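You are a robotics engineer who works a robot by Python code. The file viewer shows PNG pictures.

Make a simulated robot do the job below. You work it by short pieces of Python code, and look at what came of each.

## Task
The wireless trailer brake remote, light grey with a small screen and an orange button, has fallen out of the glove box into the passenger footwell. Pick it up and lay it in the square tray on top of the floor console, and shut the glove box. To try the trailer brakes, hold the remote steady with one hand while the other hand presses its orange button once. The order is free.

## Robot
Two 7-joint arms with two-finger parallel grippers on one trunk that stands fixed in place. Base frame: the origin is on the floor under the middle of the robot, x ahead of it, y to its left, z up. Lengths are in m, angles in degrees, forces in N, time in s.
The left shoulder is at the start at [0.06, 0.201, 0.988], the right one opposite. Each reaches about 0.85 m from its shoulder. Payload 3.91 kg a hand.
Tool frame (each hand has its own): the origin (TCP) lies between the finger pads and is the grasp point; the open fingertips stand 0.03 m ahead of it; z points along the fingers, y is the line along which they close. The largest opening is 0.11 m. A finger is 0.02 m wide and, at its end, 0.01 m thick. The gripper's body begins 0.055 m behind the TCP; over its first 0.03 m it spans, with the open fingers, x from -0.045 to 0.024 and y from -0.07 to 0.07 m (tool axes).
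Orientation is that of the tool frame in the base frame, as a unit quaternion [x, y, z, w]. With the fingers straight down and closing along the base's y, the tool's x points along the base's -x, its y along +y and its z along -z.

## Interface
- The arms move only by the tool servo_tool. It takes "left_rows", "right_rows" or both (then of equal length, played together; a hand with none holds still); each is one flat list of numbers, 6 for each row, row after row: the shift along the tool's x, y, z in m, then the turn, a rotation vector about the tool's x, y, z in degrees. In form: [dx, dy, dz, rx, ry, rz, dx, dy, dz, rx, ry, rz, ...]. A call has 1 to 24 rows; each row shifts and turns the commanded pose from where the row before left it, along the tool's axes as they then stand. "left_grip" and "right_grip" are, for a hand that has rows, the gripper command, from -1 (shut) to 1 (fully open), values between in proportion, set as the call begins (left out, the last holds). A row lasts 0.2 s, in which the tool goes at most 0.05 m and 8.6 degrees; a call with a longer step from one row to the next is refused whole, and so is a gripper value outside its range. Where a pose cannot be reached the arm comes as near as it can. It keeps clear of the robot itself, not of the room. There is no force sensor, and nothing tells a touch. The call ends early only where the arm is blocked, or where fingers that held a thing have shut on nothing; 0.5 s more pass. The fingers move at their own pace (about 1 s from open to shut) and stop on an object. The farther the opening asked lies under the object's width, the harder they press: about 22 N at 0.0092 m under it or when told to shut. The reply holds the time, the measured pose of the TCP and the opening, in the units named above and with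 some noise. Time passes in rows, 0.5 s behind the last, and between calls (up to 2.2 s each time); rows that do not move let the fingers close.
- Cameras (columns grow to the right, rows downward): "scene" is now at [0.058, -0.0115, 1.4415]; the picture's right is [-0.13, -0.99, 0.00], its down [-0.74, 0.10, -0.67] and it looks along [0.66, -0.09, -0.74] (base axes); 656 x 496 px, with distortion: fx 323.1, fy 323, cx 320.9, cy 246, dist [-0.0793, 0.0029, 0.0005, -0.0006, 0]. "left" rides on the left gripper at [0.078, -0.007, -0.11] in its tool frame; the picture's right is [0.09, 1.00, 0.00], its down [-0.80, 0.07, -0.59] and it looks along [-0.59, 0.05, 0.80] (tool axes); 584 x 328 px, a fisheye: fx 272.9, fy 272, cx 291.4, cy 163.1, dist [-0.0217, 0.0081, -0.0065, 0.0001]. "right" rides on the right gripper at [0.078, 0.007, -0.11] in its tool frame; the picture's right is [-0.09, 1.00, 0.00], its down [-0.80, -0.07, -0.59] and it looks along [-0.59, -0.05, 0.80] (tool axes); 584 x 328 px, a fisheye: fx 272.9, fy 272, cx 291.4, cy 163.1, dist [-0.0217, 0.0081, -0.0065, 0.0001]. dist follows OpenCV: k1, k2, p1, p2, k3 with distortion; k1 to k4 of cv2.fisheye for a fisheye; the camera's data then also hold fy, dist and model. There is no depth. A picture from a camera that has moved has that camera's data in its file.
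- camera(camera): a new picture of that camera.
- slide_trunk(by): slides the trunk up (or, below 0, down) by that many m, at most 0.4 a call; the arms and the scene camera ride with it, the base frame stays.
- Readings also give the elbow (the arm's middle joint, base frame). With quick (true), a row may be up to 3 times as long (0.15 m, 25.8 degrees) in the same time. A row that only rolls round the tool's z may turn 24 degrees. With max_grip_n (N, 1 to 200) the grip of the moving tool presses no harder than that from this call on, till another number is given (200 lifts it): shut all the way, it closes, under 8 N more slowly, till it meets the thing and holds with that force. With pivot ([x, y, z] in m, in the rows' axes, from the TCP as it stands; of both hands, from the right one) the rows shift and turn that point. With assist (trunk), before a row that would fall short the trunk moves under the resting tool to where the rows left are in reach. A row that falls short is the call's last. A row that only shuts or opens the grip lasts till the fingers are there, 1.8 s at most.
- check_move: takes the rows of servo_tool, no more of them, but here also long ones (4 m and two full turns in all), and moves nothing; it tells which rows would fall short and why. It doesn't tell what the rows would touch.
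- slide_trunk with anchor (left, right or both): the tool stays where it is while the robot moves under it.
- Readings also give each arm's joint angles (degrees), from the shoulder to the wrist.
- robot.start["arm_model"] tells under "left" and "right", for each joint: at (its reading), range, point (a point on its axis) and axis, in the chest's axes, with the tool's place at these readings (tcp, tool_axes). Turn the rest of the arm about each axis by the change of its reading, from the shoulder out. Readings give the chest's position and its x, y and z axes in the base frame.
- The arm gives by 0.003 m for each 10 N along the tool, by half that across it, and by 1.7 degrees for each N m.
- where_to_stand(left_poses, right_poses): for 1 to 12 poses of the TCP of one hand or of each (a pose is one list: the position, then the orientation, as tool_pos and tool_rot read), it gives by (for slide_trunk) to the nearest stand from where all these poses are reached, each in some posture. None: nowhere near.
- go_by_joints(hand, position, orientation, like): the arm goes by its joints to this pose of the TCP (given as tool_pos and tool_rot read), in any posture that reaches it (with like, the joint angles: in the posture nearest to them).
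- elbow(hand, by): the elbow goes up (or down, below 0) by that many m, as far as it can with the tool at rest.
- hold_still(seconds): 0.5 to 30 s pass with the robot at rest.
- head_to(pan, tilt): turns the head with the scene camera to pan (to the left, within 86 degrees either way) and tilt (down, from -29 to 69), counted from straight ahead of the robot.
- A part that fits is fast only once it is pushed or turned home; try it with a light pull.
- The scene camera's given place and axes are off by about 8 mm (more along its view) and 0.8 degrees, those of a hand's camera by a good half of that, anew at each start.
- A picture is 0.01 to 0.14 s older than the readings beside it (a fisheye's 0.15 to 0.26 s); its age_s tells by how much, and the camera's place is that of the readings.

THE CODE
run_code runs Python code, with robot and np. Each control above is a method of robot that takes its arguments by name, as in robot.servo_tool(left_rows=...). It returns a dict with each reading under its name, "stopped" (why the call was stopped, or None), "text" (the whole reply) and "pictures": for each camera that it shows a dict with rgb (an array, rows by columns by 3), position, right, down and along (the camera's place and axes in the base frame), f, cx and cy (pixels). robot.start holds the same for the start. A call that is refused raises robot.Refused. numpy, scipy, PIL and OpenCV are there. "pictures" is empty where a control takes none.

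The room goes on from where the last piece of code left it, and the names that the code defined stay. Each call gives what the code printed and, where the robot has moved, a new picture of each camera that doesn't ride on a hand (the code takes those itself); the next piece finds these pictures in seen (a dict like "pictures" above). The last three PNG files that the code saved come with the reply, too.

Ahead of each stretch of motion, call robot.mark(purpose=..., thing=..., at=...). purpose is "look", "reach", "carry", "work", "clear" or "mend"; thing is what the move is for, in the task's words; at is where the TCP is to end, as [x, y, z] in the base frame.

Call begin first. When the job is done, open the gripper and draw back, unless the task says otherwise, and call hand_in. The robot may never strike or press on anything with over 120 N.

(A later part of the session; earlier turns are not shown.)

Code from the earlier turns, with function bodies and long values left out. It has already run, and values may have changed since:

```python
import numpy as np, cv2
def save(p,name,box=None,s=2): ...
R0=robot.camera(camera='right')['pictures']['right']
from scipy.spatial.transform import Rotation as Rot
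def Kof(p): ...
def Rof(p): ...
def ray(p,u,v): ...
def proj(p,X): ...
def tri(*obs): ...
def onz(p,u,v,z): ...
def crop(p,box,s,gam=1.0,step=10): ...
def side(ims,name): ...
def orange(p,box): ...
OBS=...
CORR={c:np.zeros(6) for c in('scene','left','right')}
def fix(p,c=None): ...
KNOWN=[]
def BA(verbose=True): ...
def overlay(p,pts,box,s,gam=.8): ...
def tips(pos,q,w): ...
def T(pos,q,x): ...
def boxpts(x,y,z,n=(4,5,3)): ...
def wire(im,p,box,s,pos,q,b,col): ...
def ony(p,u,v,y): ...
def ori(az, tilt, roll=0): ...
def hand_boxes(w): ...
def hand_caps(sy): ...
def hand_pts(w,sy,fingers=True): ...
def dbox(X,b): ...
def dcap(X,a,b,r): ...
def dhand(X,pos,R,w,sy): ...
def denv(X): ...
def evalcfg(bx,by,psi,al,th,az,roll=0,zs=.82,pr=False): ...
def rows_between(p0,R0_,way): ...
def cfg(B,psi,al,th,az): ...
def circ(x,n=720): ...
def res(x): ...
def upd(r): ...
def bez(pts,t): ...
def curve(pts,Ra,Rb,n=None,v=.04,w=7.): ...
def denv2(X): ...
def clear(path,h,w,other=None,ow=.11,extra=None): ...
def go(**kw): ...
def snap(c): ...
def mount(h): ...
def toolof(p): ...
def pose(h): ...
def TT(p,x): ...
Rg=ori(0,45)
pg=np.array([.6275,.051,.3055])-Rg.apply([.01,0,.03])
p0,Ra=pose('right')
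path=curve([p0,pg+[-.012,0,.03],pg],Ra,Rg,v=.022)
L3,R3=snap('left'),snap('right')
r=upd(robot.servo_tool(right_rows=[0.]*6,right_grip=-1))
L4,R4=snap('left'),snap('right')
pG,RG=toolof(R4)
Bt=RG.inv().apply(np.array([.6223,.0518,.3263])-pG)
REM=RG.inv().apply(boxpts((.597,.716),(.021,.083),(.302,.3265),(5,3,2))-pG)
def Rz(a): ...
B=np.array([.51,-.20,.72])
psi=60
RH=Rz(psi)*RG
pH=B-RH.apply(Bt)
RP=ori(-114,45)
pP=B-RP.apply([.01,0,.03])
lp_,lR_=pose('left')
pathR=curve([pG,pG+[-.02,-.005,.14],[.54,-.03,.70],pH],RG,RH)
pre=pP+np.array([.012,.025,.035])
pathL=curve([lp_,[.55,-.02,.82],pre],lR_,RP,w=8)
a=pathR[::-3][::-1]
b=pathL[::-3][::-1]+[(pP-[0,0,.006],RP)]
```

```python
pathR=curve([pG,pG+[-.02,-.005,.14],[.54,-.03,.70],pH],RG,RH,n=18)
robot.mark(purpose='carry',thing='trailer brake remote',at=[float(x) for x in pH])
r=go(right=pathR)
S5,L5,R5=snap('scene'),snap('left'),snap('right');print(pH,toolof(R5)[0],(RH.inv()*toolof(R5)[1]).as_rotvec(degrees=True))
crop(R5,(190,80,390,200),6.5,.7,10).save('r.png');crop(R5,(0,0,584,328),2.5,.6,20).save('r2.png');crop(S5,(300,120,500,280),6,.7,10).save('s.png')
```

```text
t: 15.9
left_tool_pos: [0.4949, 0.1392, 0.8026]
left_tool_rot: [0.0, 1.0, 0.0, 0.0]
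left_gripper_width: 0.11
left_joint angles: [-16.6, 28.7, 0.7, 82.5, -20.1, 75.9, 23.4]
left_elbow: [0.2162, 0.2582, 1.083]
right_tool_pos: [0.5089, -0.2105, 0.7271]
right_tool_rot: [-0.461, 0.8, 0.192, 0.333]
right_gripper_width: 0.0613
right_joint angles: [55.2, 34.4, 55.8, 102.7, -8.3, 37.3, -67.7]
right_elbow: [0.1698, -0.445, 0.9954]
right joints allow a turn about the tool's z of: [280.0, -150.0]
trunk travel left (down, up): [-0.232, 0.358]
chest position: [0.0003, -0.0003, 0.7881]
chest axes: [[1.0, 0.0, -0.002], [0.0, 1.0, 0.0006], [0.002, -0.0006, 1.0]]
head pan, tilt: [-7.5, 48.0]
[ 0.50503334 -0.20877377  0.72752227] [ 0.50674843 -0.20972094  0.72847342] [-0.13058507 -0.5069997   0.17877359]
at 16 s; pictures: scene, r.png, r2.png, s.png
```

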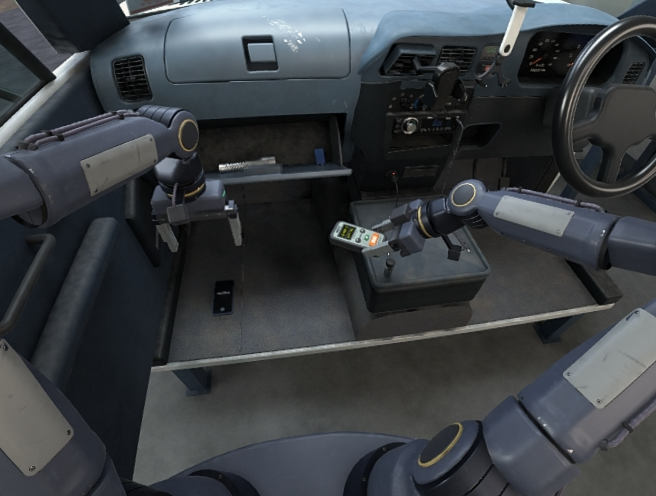

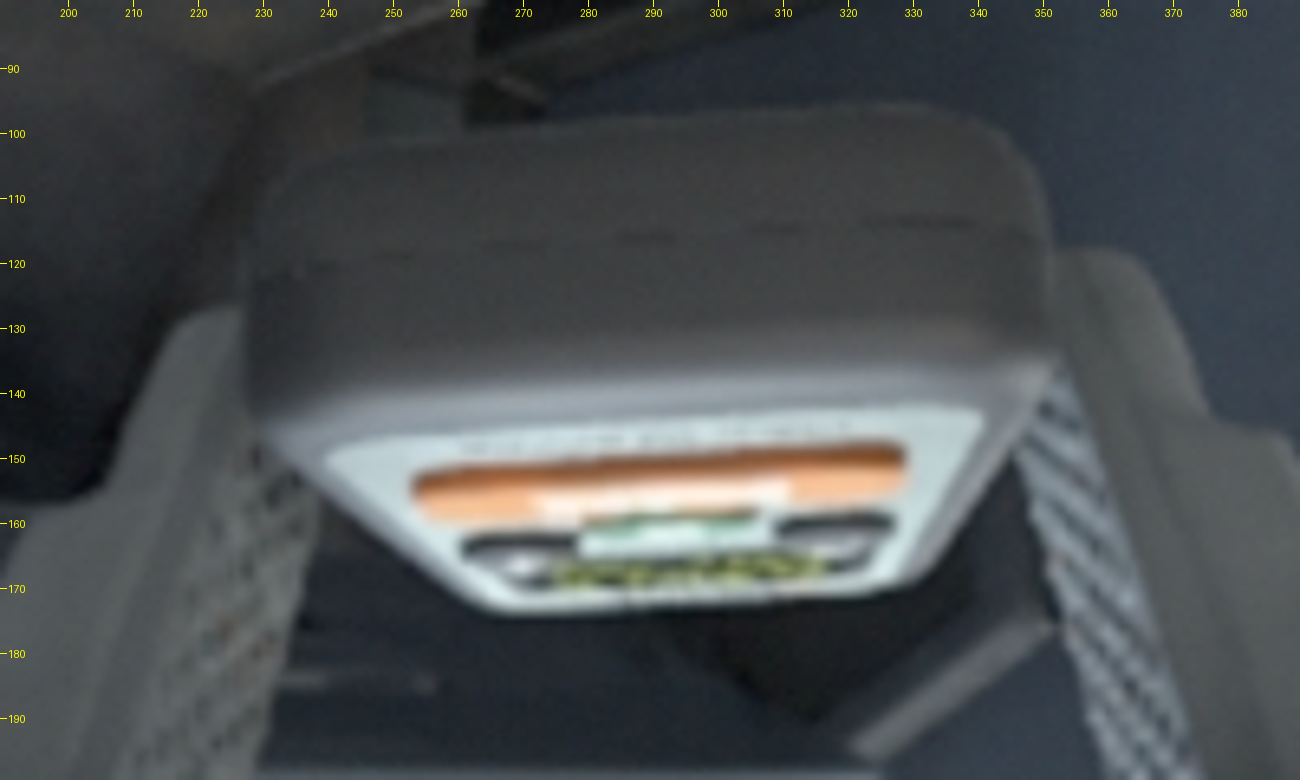

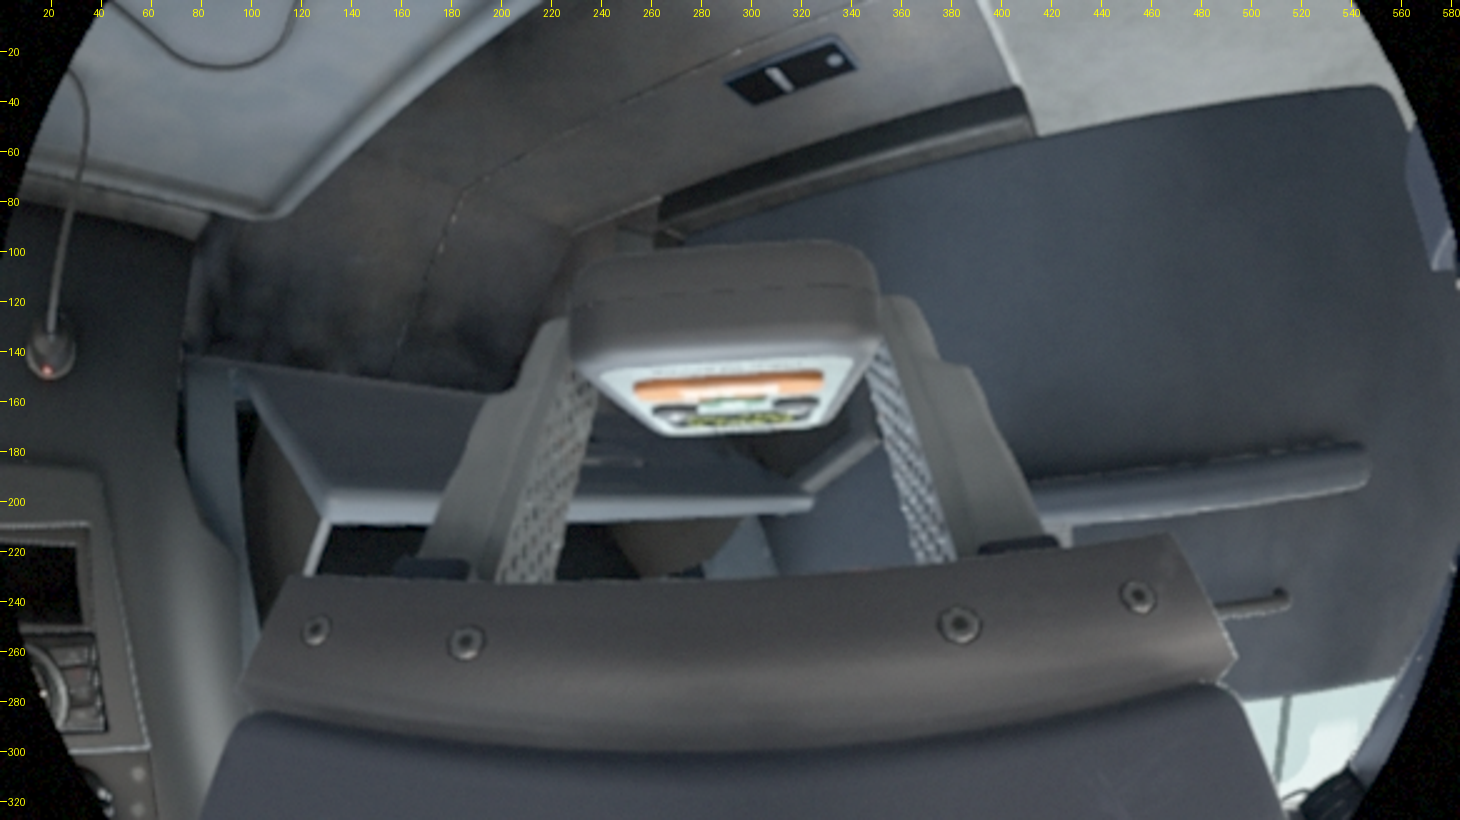

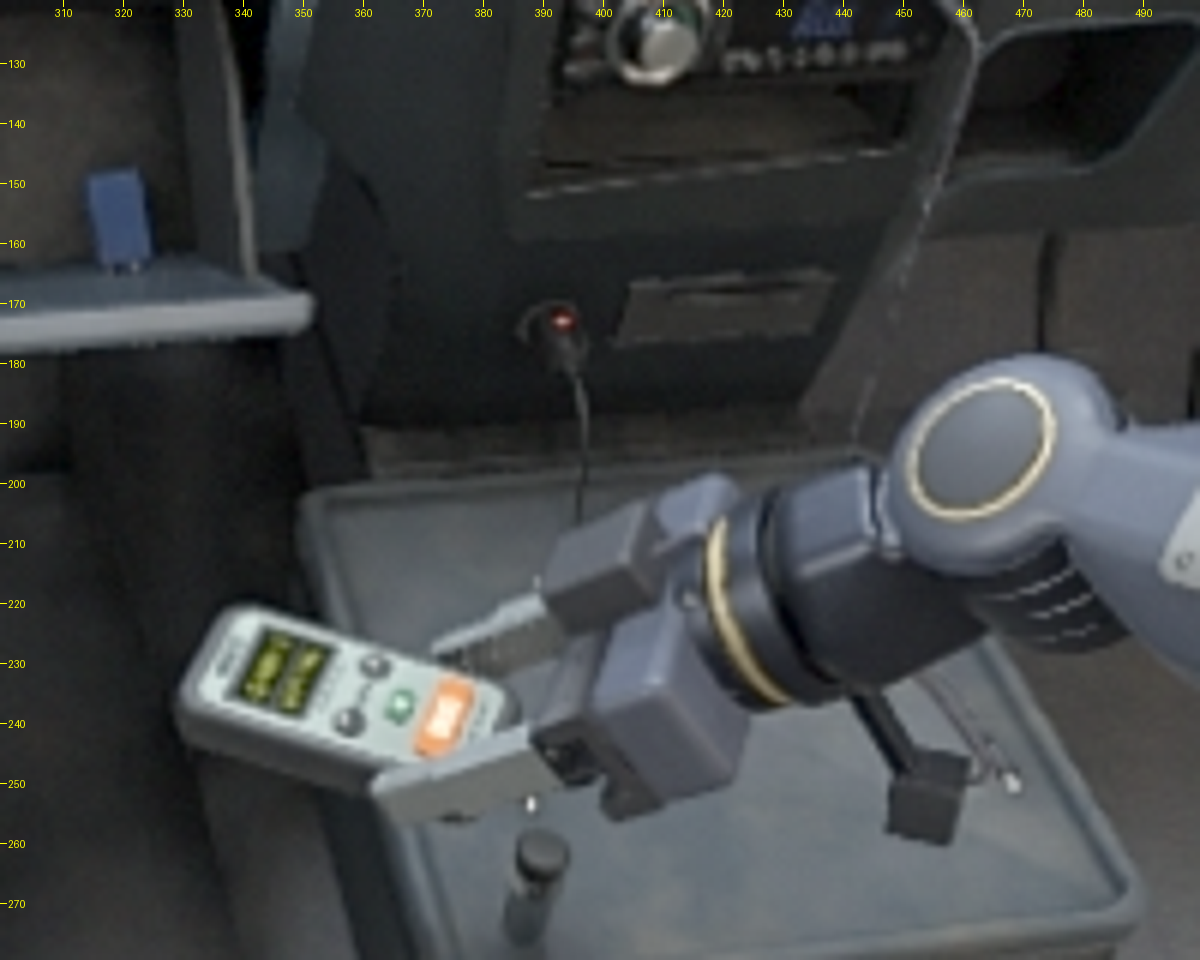

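```python
pH,RH=toolof(R5);B=pH+RH.apply(Bt);print(B,proj(fix(S5),B),orange(S5,(365,228,382,250)))
RP=ori(-116,45);pP=B-RP.apply([.01,0,.03])
lp_,lR_=pose('left')
pre=pP+np.array([.004,.008,.022])
pathL=curve([lp_,[.55,-.04,.83],pre],lR_,RP,w=8)
c=clear(pathL,'left',0,(pH,RH),.061);print(len(pathL),c)
t=robot.check_move(left_rows=rows_between(lp_,lR_,pathL+[(pP-[0,0,.006],RP)]))['text'];print(t)
assert c['other']>.02 and 'every row' in t
robot.mark(purpose='reach',thing="remote's orange button",at=[float(x) for x in pP])
r=go(left=pathL,left_grip=-1)
S6,L6,R6=snap('scene'),snap('left'),snap('right');print(pre,toolof(L6)[0],(RP.inv()*toolof(L6)[1]).as_rotvec(degrees=True),TT(R6,Bt))
crop(R6,(190,110,390,240),6.5,1,10).save('r.png');crop(L6,(190,10,390,180),6,1,10).save('l.png');crop(S6,(280,150,450,280),7,.8,10).save('s.png')
```

```text
[ 0.5117285  -0.20087844  0.72104102] [[374.3316759  238.58976431]] (np.float64(373.5487414187643), np.float64(239.1279176201373))
17 {'console': 0.153, 'cyl': 0.125, 'floor': 0.438, 'tunnel': 0.273, 'lid': 0.123, 'dash': 0.155, 'stack': 0.121, 'door': 0.117, 'wheel': 0.396, 'other': 0.024}
every row is in reach
t: 20.3
left_tool_pos: [0.5231, -0.1799, 0.7721]
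left_tool_rot: [0.783, 0.492, -0.323, 0.201]
left_gripper_width: 0.0002
left_joint angles: [-13.8, 68.5, 39.9, 47.5, -9.5, 74.7, -77.1]
left_elbow: [0.3654, 0.1732, 0.933]
right_tool_pos: [0.5076, -0.2114, 0.7263]
right_tool_rot: [-0.463, 0.799, 0.189, 0.334]
right_gripper_width: 0.0613
right_joint angles: [55.5, 34.2, 56.0, 103.1, -8.3, 36.8, -68.0]
right_elbow: [0.1681, -0.4474, 0.9973]
left joints allow a turn about the tool's z of: [110.0, -270.0]
trunk travel left (down, up): [-0.232, 0.358]
chest position: [0.0006, -0.0007, 0.788]
chest axes: [[1.0, 0.0, -0.0024], [0.0, 1.0, 0.0012], [0.0024, -0.0012, 1.0]]
head pan, tilt: [-7.5, 48.0]
[ 0.521928   -0.18016757  0.77132529] [ 0.52210139 -0.18124913  0.77236176] [-0.16648362  0.1776794  -0.27920345] [ 0.51349736 -0.20288282  0.72024622]
at 20 s; pictures: scene, r.png, l.png, s.png
```

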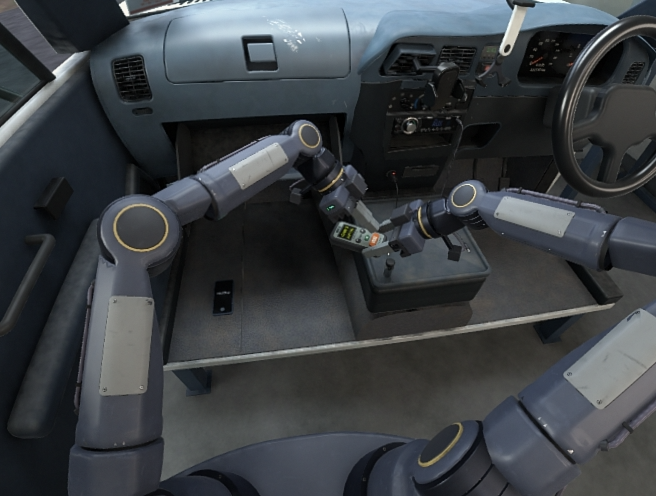

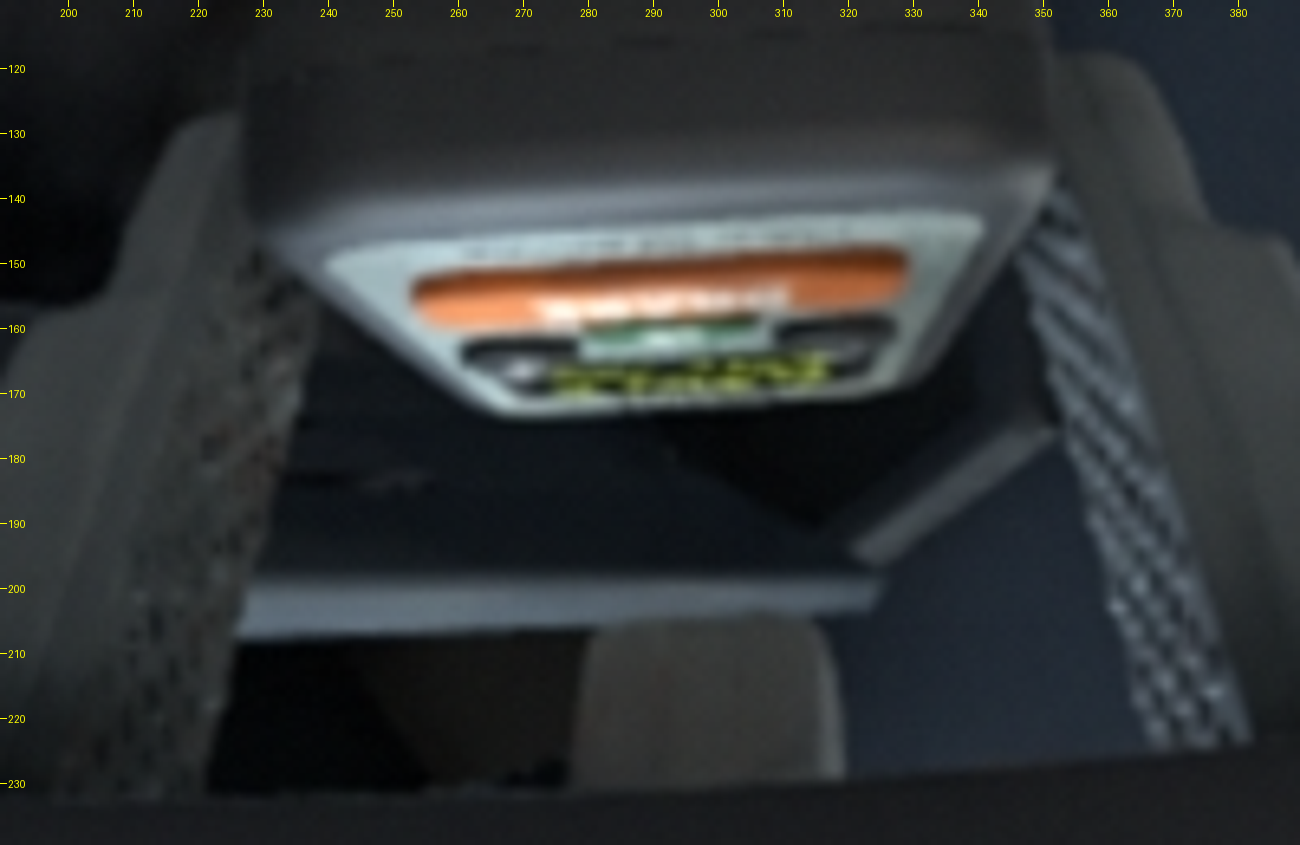

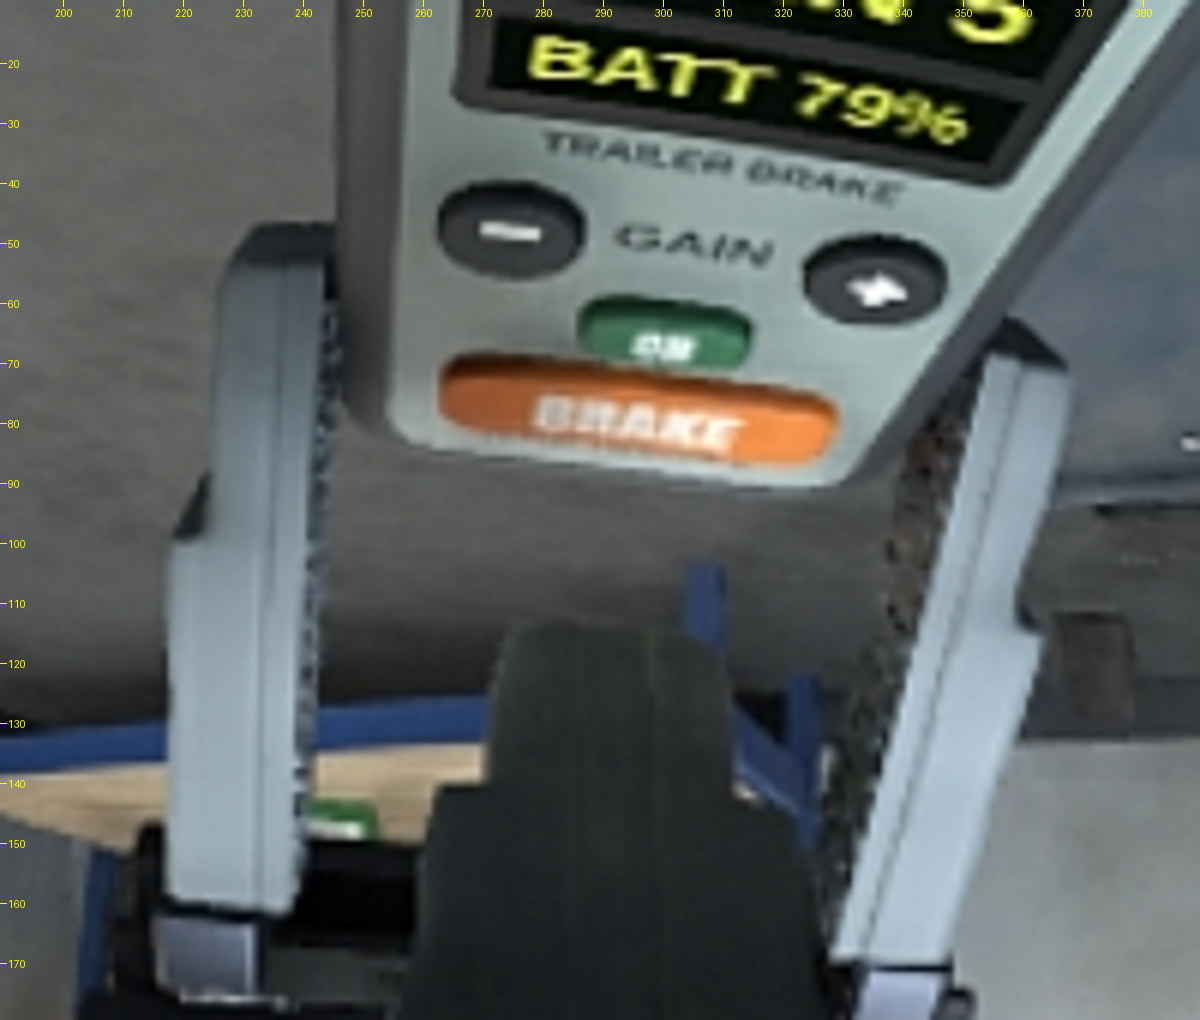

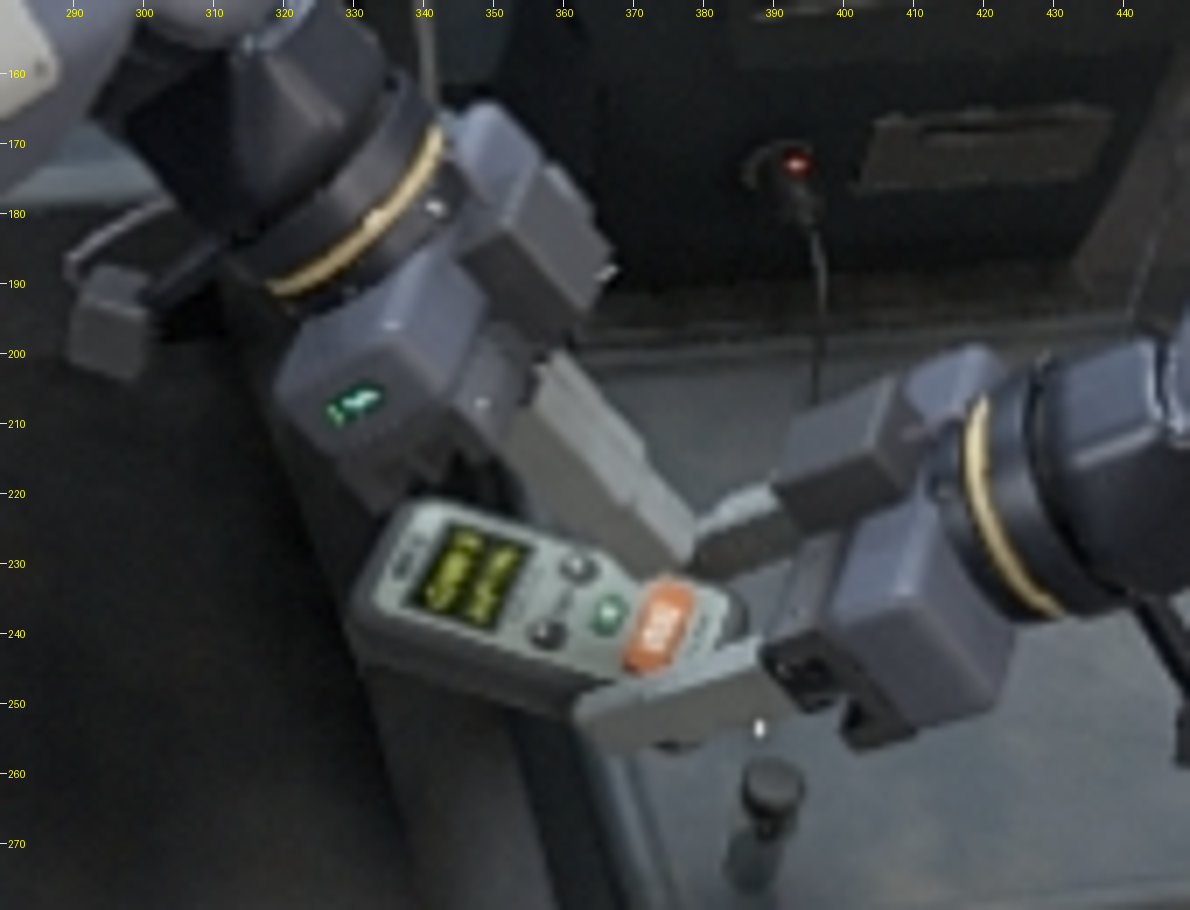

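```python
E=TT(L6,[.01,0,.03]);B=TT(R6,Bt)
print('kin',E,B,B-E)
for p,e,b in((L6,(291.7,112.7),(295.8,80)),(R6,(298,204.3),(291.5,155.5)),(S6,None,(373.6,239))):
    print(p['cam'],proj(fix(p),E).round(1),e,proj(fix(p),B).round(1),b)
print('upper edge in scene',proj(fix(S6),TT(L6,[[-.01,.008,.03],[-.01,-.008,.03],[.01,-.008,.03]])).round(1))
OBS['h_or']=[(L6,295.8,80),(R6,291.5,155.5),(S6,373.6,239)]
OBS['h_bA']=[(L6,274.5,48),(R6,318.5,163.5),(S6,357.6,239.5)]
OBS['h_bB']=[(L6,335.5,57.5),(R6,269.7,166.5),(S6,362,230.3)]
OBS['h_tip']=[(L6,291.7,112.7),(R6,298,204.3)]
OBS['orange']+=[(R3,288.3,156.3)];OBS['bB']+=[(R3,267.5,167)]
OBS['phone']+=[(R5,333.2,23.2)];OBS['led']+=[(R5,18.3,147.3)];OBS['lidRo']+=[(R5,130.5,197)];OBS['lidRi']+=[(R5,127,209)];OBS['lidLo']+=[(R5,324.5,198)]
KNOWN+=[(E,L6,291.7,112.7,1.5),(E,R6,298,204.3,2.5)]
P=BA(False)
print({c:np.r_[CORR[c][:3]*1000,np.degrees(CORR[c][3:])].round(2).tolist() for c in CORR})
print([(proj(fix(p),X)[0]-[u,v]).round(1).tolist() for X,p,u,v,s in KNOWN])
for k in('h_or','h_bA','h_bB','h_tip','orange','bA','bB','plug1','plug2','lidRo','lidLo','lidRi','lidLi'):print(k,P[k].round(4),[round(float(np.linalg.norm(proj(fix(p),P[k])[0]-[u,v])),1) for p,u,v in OBS[k]])
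Rrem=toolof(R6)[1]*RG.inv()
print('remote frame: kin',Rrem.inv().apply(B-E),'vis',Rrem.inv().apply(P['h_or']-E),Rrem.inv().apply(P['h_or']-P['h_tip']),Rrem.as_euler('zyx',degrees=True))
print(Rrem.inv().apply(P['h_bA']-P['h_or']),Rrem.inv().apply(P['h_bB']-P['h_or']))
```

```text
kin [ 0.51597472 -0.19389774  0.74403374] [ 0.51349736 -0.20288282  0.72024622] [-0.00247736 -0.00898509 -0.02378752]
left [[291.3 114.4]] (291.7, 112.7) [[295.4  83.6]] (295.8, 80)
right [[298.1 201.9]] (298, 204.3) [[290.6 156.7]] (291.5, 155.5)
scene [[371.9 230. ]] None [[374.8 238.1]] (373.6, 239)
upper edge in scene [[380.1 224.2]
 [378.7 229.4]
 [371.1 232.6]]
{'scene': [5.24, 4.6, 11.98, -0.45, 0.63, 0.1], 'left': [0.93, 0.02, 3.33, 0.07, -0.16, 0.41], 'right': [1.0, -5.85, 5.43, -0.23, -0.04, -0.24]}
[[0.4, 0.7], [1.1, 0.3], [-0.8, -0.0], [-0.2, -0.1], [0.5, -0.3], [0.9, -1.3], [-0.8, -0.9], [-1.4, -1.4], [-1.0, 0.6], [-1.0, -0.0], [0.0, 0.3], [0.1, -0.5], [1.4, -0.1], [0.3, 0.0], [0.1, 0.8], [-0.2, -0.7]]
h_or [ 0.5138 -0.2013  0.7189] [0.6, 0.3, 0.6]
h_bA [ 0.5172 -0.1644  0.7191] [0.2, 0.3, 0.7]
h_bB [ 0.544  -0.181   0.7193] [0.1, 0.3, 0.9]
h_tip [ 0.5169 -0.192   0.7444] [0.3, 0.3]
orange [0.6232 0.051  0.3253] [0.2, 0.1, 0.5, 0.2, 0.4, 1.0, 0.9, 0.4]
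bA [0.6533 0.0664 0.3258] [0.1, 0.4, 0.1, 0.3, 0.3, 0.8, 0.2]
bB [0.6533 0.0355 0.3256] [0.2, 0.2, 0.3, 0.2, 0.2, 0.5, 0.7, 0.4]
plug1 [ 0.5792 -0.2743  0.5805] [0.3, 0.4, 0.8, 1.2, 0.3, 1.3]
plug2 [ 0.5615 -0.495   0.5806] [0.1, 0.2, 0.6, 0.5, 0.3]
lidRo [ 0.7315 -0.1935  0.7329] [0.3, 0.5, 0.6, 0.3, 0.3, 0.5]
lidLo [0.7263 0.2672 0.7382] [0.3, 0.1, 0.8, 0.5, 0.6]
lidRi [ 0.7394 -0.1946  0.7455] [0.6, 0.9, 0.1, 0.8, 0.5, 1.4]
lidLi [0.7335 0.2672 0.7517] [0.6, 0.4, 0.5, 0.4]
remote frame: kin [-0.00928277 -0.0022924  -0.02369157] vis [-0.0078256  -0.00174147 -0.02510228] [-0.00988656 -0.00190349 -0.02543554] [59.85137214 -0.48965786  0.46631798]
[ 0.03372102  0.01555999 -0.00010831] [ 3.28081076e-02 -1.59507486e-02  3.82857245e-05]
at 20 s; pictures: none, as the robot has not moved
```

```python
p0,Ra=pose('left')
steps=np.cumsum([[-.005,-.001,-.007],[-.0037,-.001,-.008],[-.0007,0,-.006],[0,0,-.004],[0,0,-.003],[0,0,-.0024]],0)
path=[(p0+Rrem.apply(s),Ra) for s in steps]
robot.mark(purpose='work',thing="remote's orange button",at=[float(x) for x in path[-1][0]])
r=go(left=path)
S7,L7,R7=snap('scene'),snap('left'),snap('right')
print(path[-1][0],toolof(L7)[0],TT(R7,Bt)-TT(R6,Bt),Rrem.inv().apply(TT(R7,Bt)-TT(L7,[.01,0,.03])))
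crop(R7,(210,110,370,210),8,1,10).save('r.png');crop(L7,(200,20,400,160),6.5,.8,10).save('l.png');crop(S7,(280,150,450,280),7,.8,10).save('s.png')
```

```text
t: 21.8
left_tool_pos: [0.5197, -0.189, 0.7441]
left_tool_rot: [0.783, 0.492, -0.323, 0.202]
left_gripper_width: 0.0002
left_joint angles: [-13.3, 70.5, 39.4, 49.7, -9.9, 70.9, -78.2]
left_elbow: [0.3686, 0.1714, 0.9208]
right_tool_pos: [0.5076, -0.2115, 0.7266]
right_tool_rot: [-0.462, 0.8, 0.188, 0.333]
right_gripper_width: 0.0613
right_joint angles: [55.4, 34.3, 55.7, 103.2, -8.5, 36.8, -67.9]
right_elbow: [0.1681, -0.4474, 0.9973]
left joints allow a turn about the tool's z of: [100.0, -270.0]
trunk travel left (down, up): [-0.232, 0.358]
chest position: [0.0006, -0.0007, 0.788]
chest axes: [[1.0, 0.0, -0.0024], [0.0, 1.0, 0.0012], [0.0024, -0.0012, 1.0]]
head pan, tilt: [-7.5, 48.0]
[ 0.51936965 -0.19013412  0.74186398] [ 0.51780527 -0.18927352  0.74292472] [-0.00124473  0.00081501 -0.00240616] [ 0.00025313 -0.0005794   0.00321181]
at 22 s; pictures: scene, r.png, l.png, s.png
```

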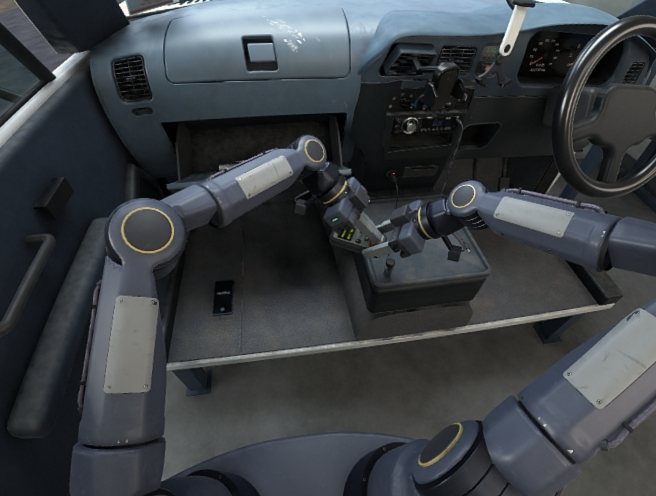

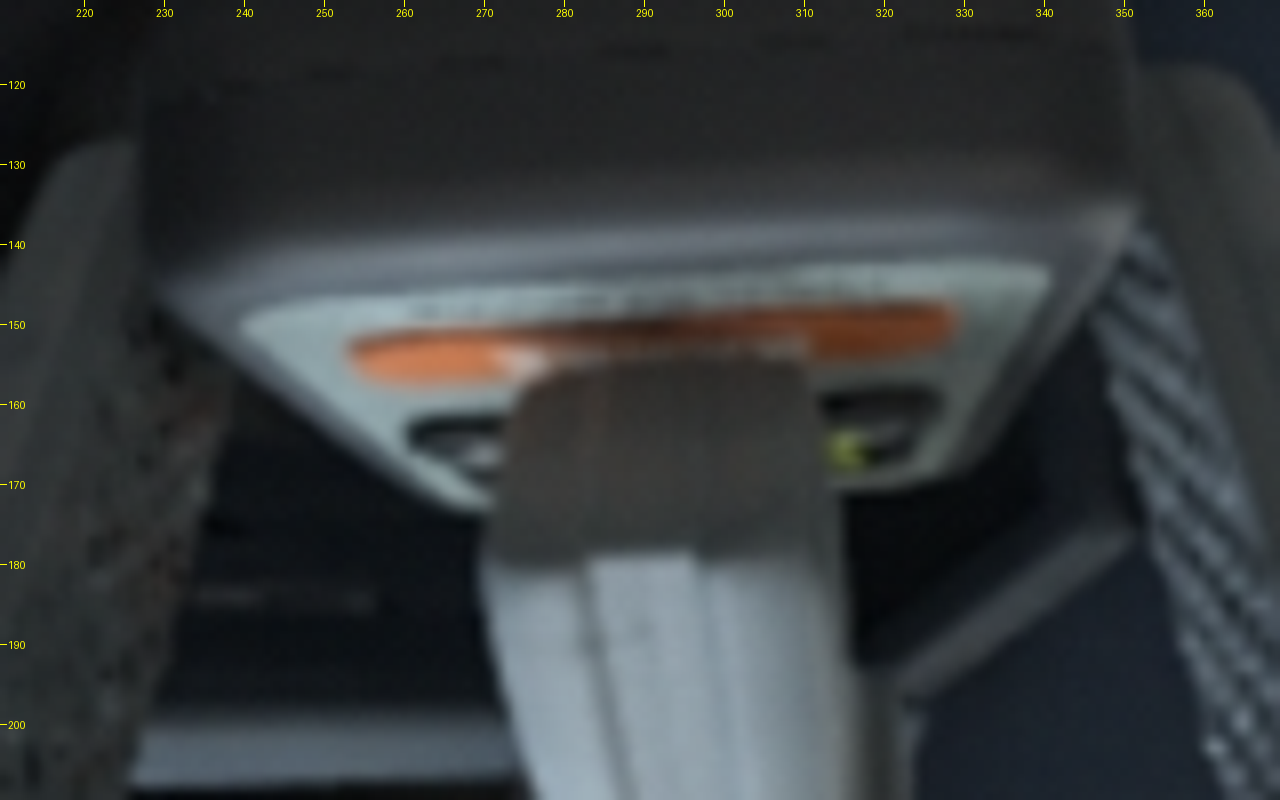

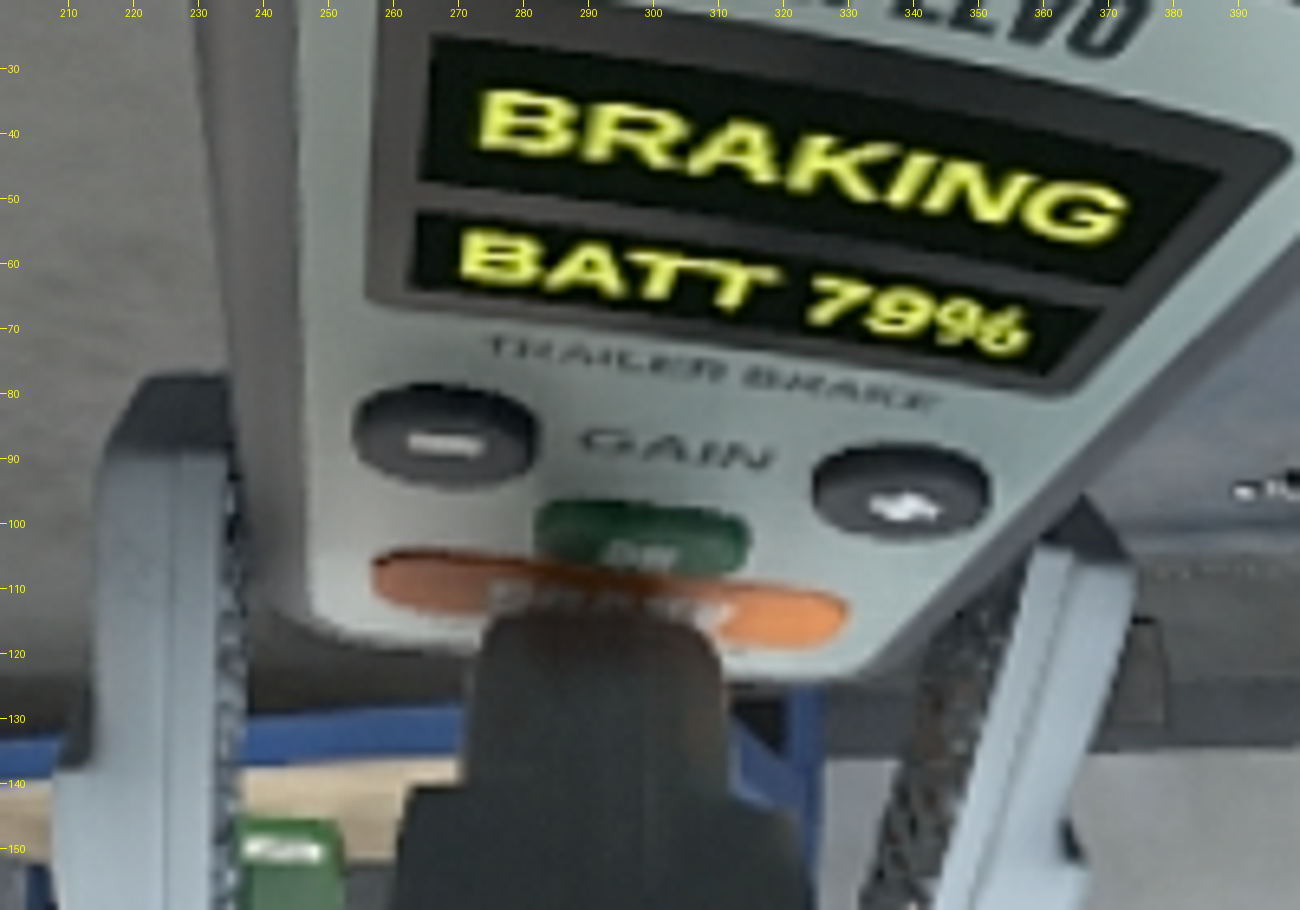

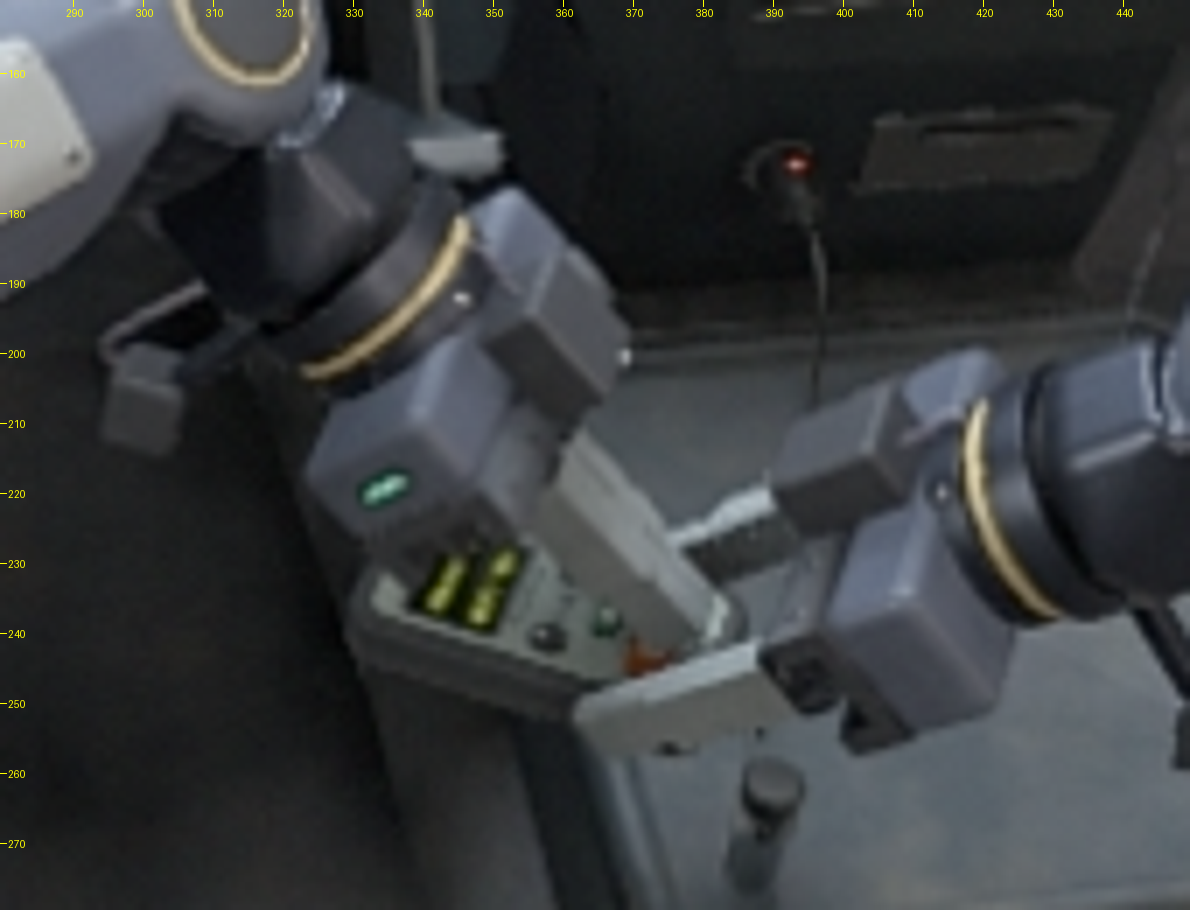

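```python
crop(R5,(60,125,340,250),5.2,.5,10).save('a.png')
crop(S6,(140,95,370,200),6.3,.6,10).save('b.png')
F=fix(R5)
print('lid bottom R',ony(F,96,150,-.194),ony(F,98,160,-.194),'frame',ony(F,93,147,-.196),ony(F,97,200,-.196),ony(F,103,250,-.196))
print('open top L',tri((fix(S6),163,121.5),(fix(R0),525,250.5)),P['openR'])
```

```text
lid bottom R [ 0.9    -0.194   0.6511] [ 0.8819 -0.194   0.6705] frame [ 0.9164 -0.196   0.6433] [ 0.8764 -0.196   0.7343] [ 0.8571 -0.196   0.8101]
open top L (array([0.8418, 0.2588, 0.8558]), [0.0003, 0.0003]) [ 0.83312171 -0.19165815  0.85007339]
at 22 s; pictures: a.png, b.png
```

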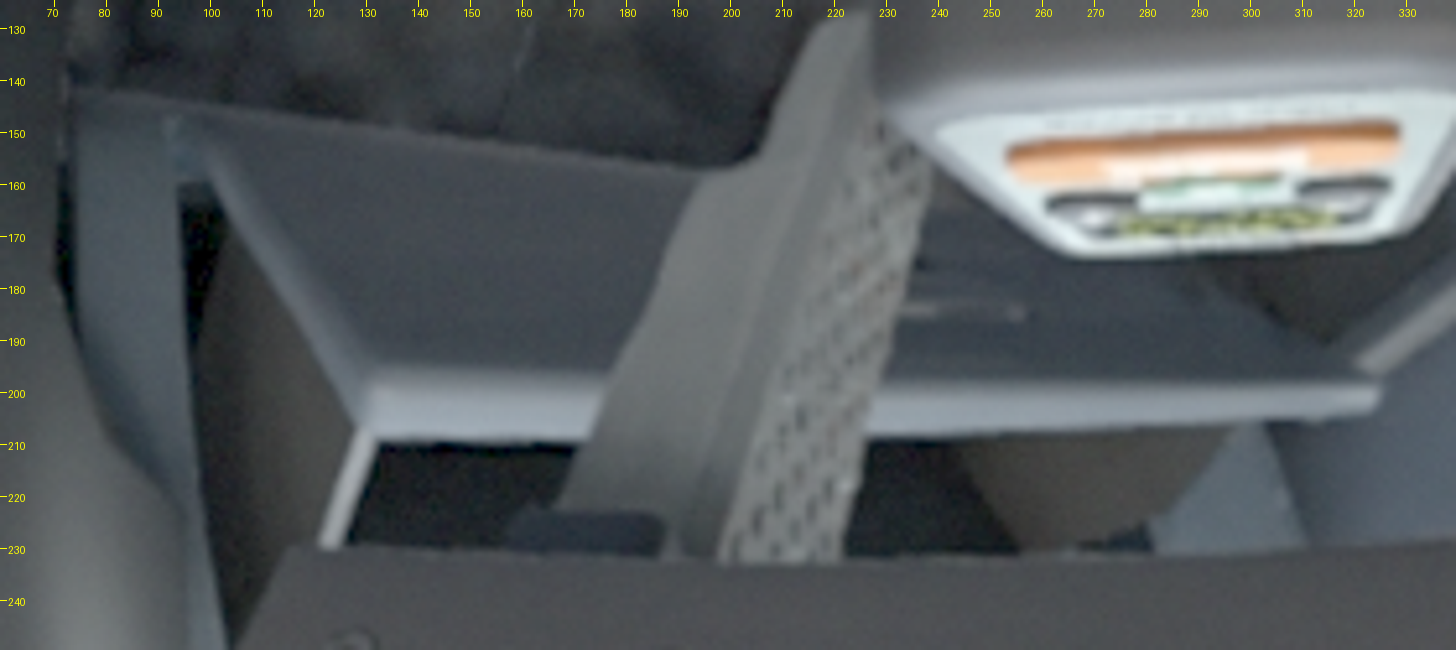

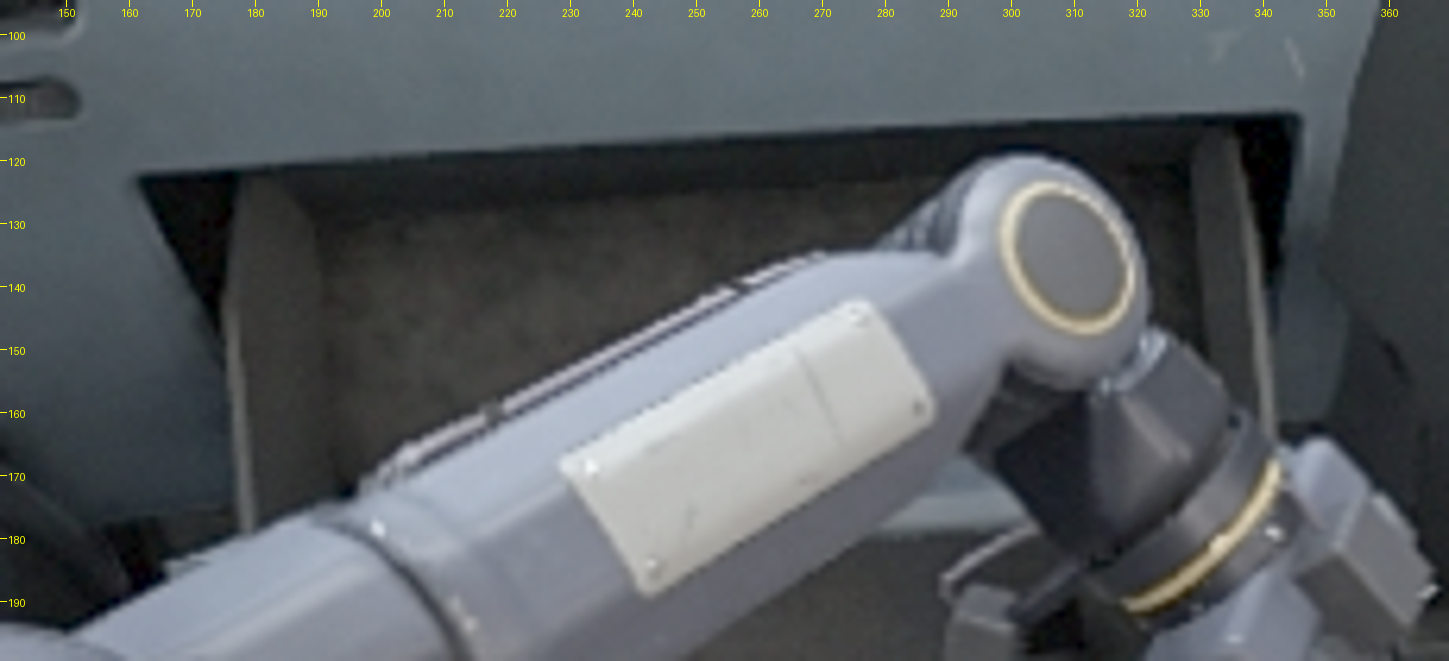

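```python
p0,Ra=pose('left')
path=[(p0+Rrem.apply(s),Ra) for s in([.002,0,.014],[.018,0,.034],[.04,0,.045])]
robot.mark(purpose='clear',thing="remote's orange button",at=[float(x) for x in path[-1][0]])
r=go(left=path)
L8,R8=snap('left'),snap('right')
side([crop(L8,(190,0,390,130),4,.9,20),crop(R8,(210,100,370,200),4.5,1,20)],'l.png')
Ct=RG.inv().apply(np.array([.6565,.052,.302])-pG)   # remote's bottom centre in the tool
RT=Rz(45)*RG;pT=np.array([.572,-.395,.578])-RT.apply(Ct)
p0,Ra=toolof(R8)
pathR=curve([p0,[.53,-.37,.735],pT+[0,0,.03]],Ra,RT,v=.035)
c=clear(pathR,'right',.061,toolof(L8),0,REM);print(len(pathR),c,clear([(pT,RT)],'right',.09))
t=robot.check_move(right_rows=rows_between(p0,Ra,pathR+[(pT,RT)]))['text'];print(t)
assert r['stopped'] is None and c['other']>.02 and c['cyl']>.025 and c['wheel']>.06 and 'every row' in t
robot.mark(purpose='carry',thing='trailer brake remote',at=[float(x) for x in pT])
r=go(right=pathR)
S9,R9=snap('scene'),snap('right')
crop(R9,(0,0,584,260),2.6,.8,20).save('r.png');crop(S9,(340,170,520,310),7,.8,10).save('s.png')
```

```text
t: 22.8
left_tool_pos: [0.5384, -0.1546, 0.7853]
left_tool_rot: [0.783, 0.493, -0.322, 0.202]
left_gripper_width: 0.0002
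left_joint angles: [-12.4, 67.8, 39.8, 44.2, -9.1, 79.1, -78.6]
left_elbow: [0.3642, 0.1797, 0.93]
right_tool_pos: [0.5093, -0.2105, 0.7276]
right_tool_rot: [-0.462, 0.799, 0.189, 0.334]
right_gripper_width: 0.0613
right_joint angles: [55.6, 34.2, 56.0, 103.1, -8.3, 36.8, -68.0]
right_elbow: [0.1681, -0.4474, 0.9973]
left joints allow a turn about the tool's z of: [100.0, -270.0]
trunk travel left (down, up): [-0.232, 0.358]
chest position: [0.0006, -0.0007, 0.788]
chest axes: [[1.0, -0.0001, -0.0024], [0.0001, 1.0, 0.0011], [0.0024, -0.0011, 1.0]]
head pan, tilt: [-7.5, 48.0]
9 {'console': 0.018, 'cyl': 0.054, 'floor': 0.303, 'tunnel': 0.138, 'lid': 0.122, 'dash': 0.224, 'stack': 0.084, 'door': 0.439, 'wheel': 0.117, 'other': 0.037} {'console': -0.009, 'cyl': 0.097, 'floor': 0.276, 'tunnel': 0.111, 'lid': 0.296, 'dash': 0.265, 'stack': 0.12, 'door': 0.688, 'wheel': 0.127}
every row is in reach
t: 25.7
left_tool_pos: [0.5383, -0.1545, 0.7851]
left_tool_rot: [0.783, 0.492, -0.323, 0.201]
left_gripper_width: 0.0002
left_joint angles: [-12.4, 67.7, 39.8, 44.2, -9.1, 79.1, -78.7]
left_elbow: [0.3642, 0.1797, 0.93]
right_tool_pos: [0.5385, -0.4268, 0.6369]
right_tool_rot: [-0.356, 0.854, 0.144, 0.35]
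right_gripper_width: 0.0613
right_joint angles: [68.3, 48.6, 49.8, 80.3, -9.7, 45.2, -81.2]
right_elbow: [0.1532, -0.4997, 0.917]
right joints allow a turn about the tool's z of: [290.0, -120.0]
trunk travel left (down, up): [-0.232, 0.358]
chest position: [0.0012, -0.0015, 0.7878]
chest axes: [[1.0, 0.0, -0.0024], [0.0, 1.0, 0.0015], [0.0024, -0.0015, 1.0]]
head pan, tilt: [-7.5, 48.0]
at 26 s; pictures: scene, l.png, r.png, s.png
```

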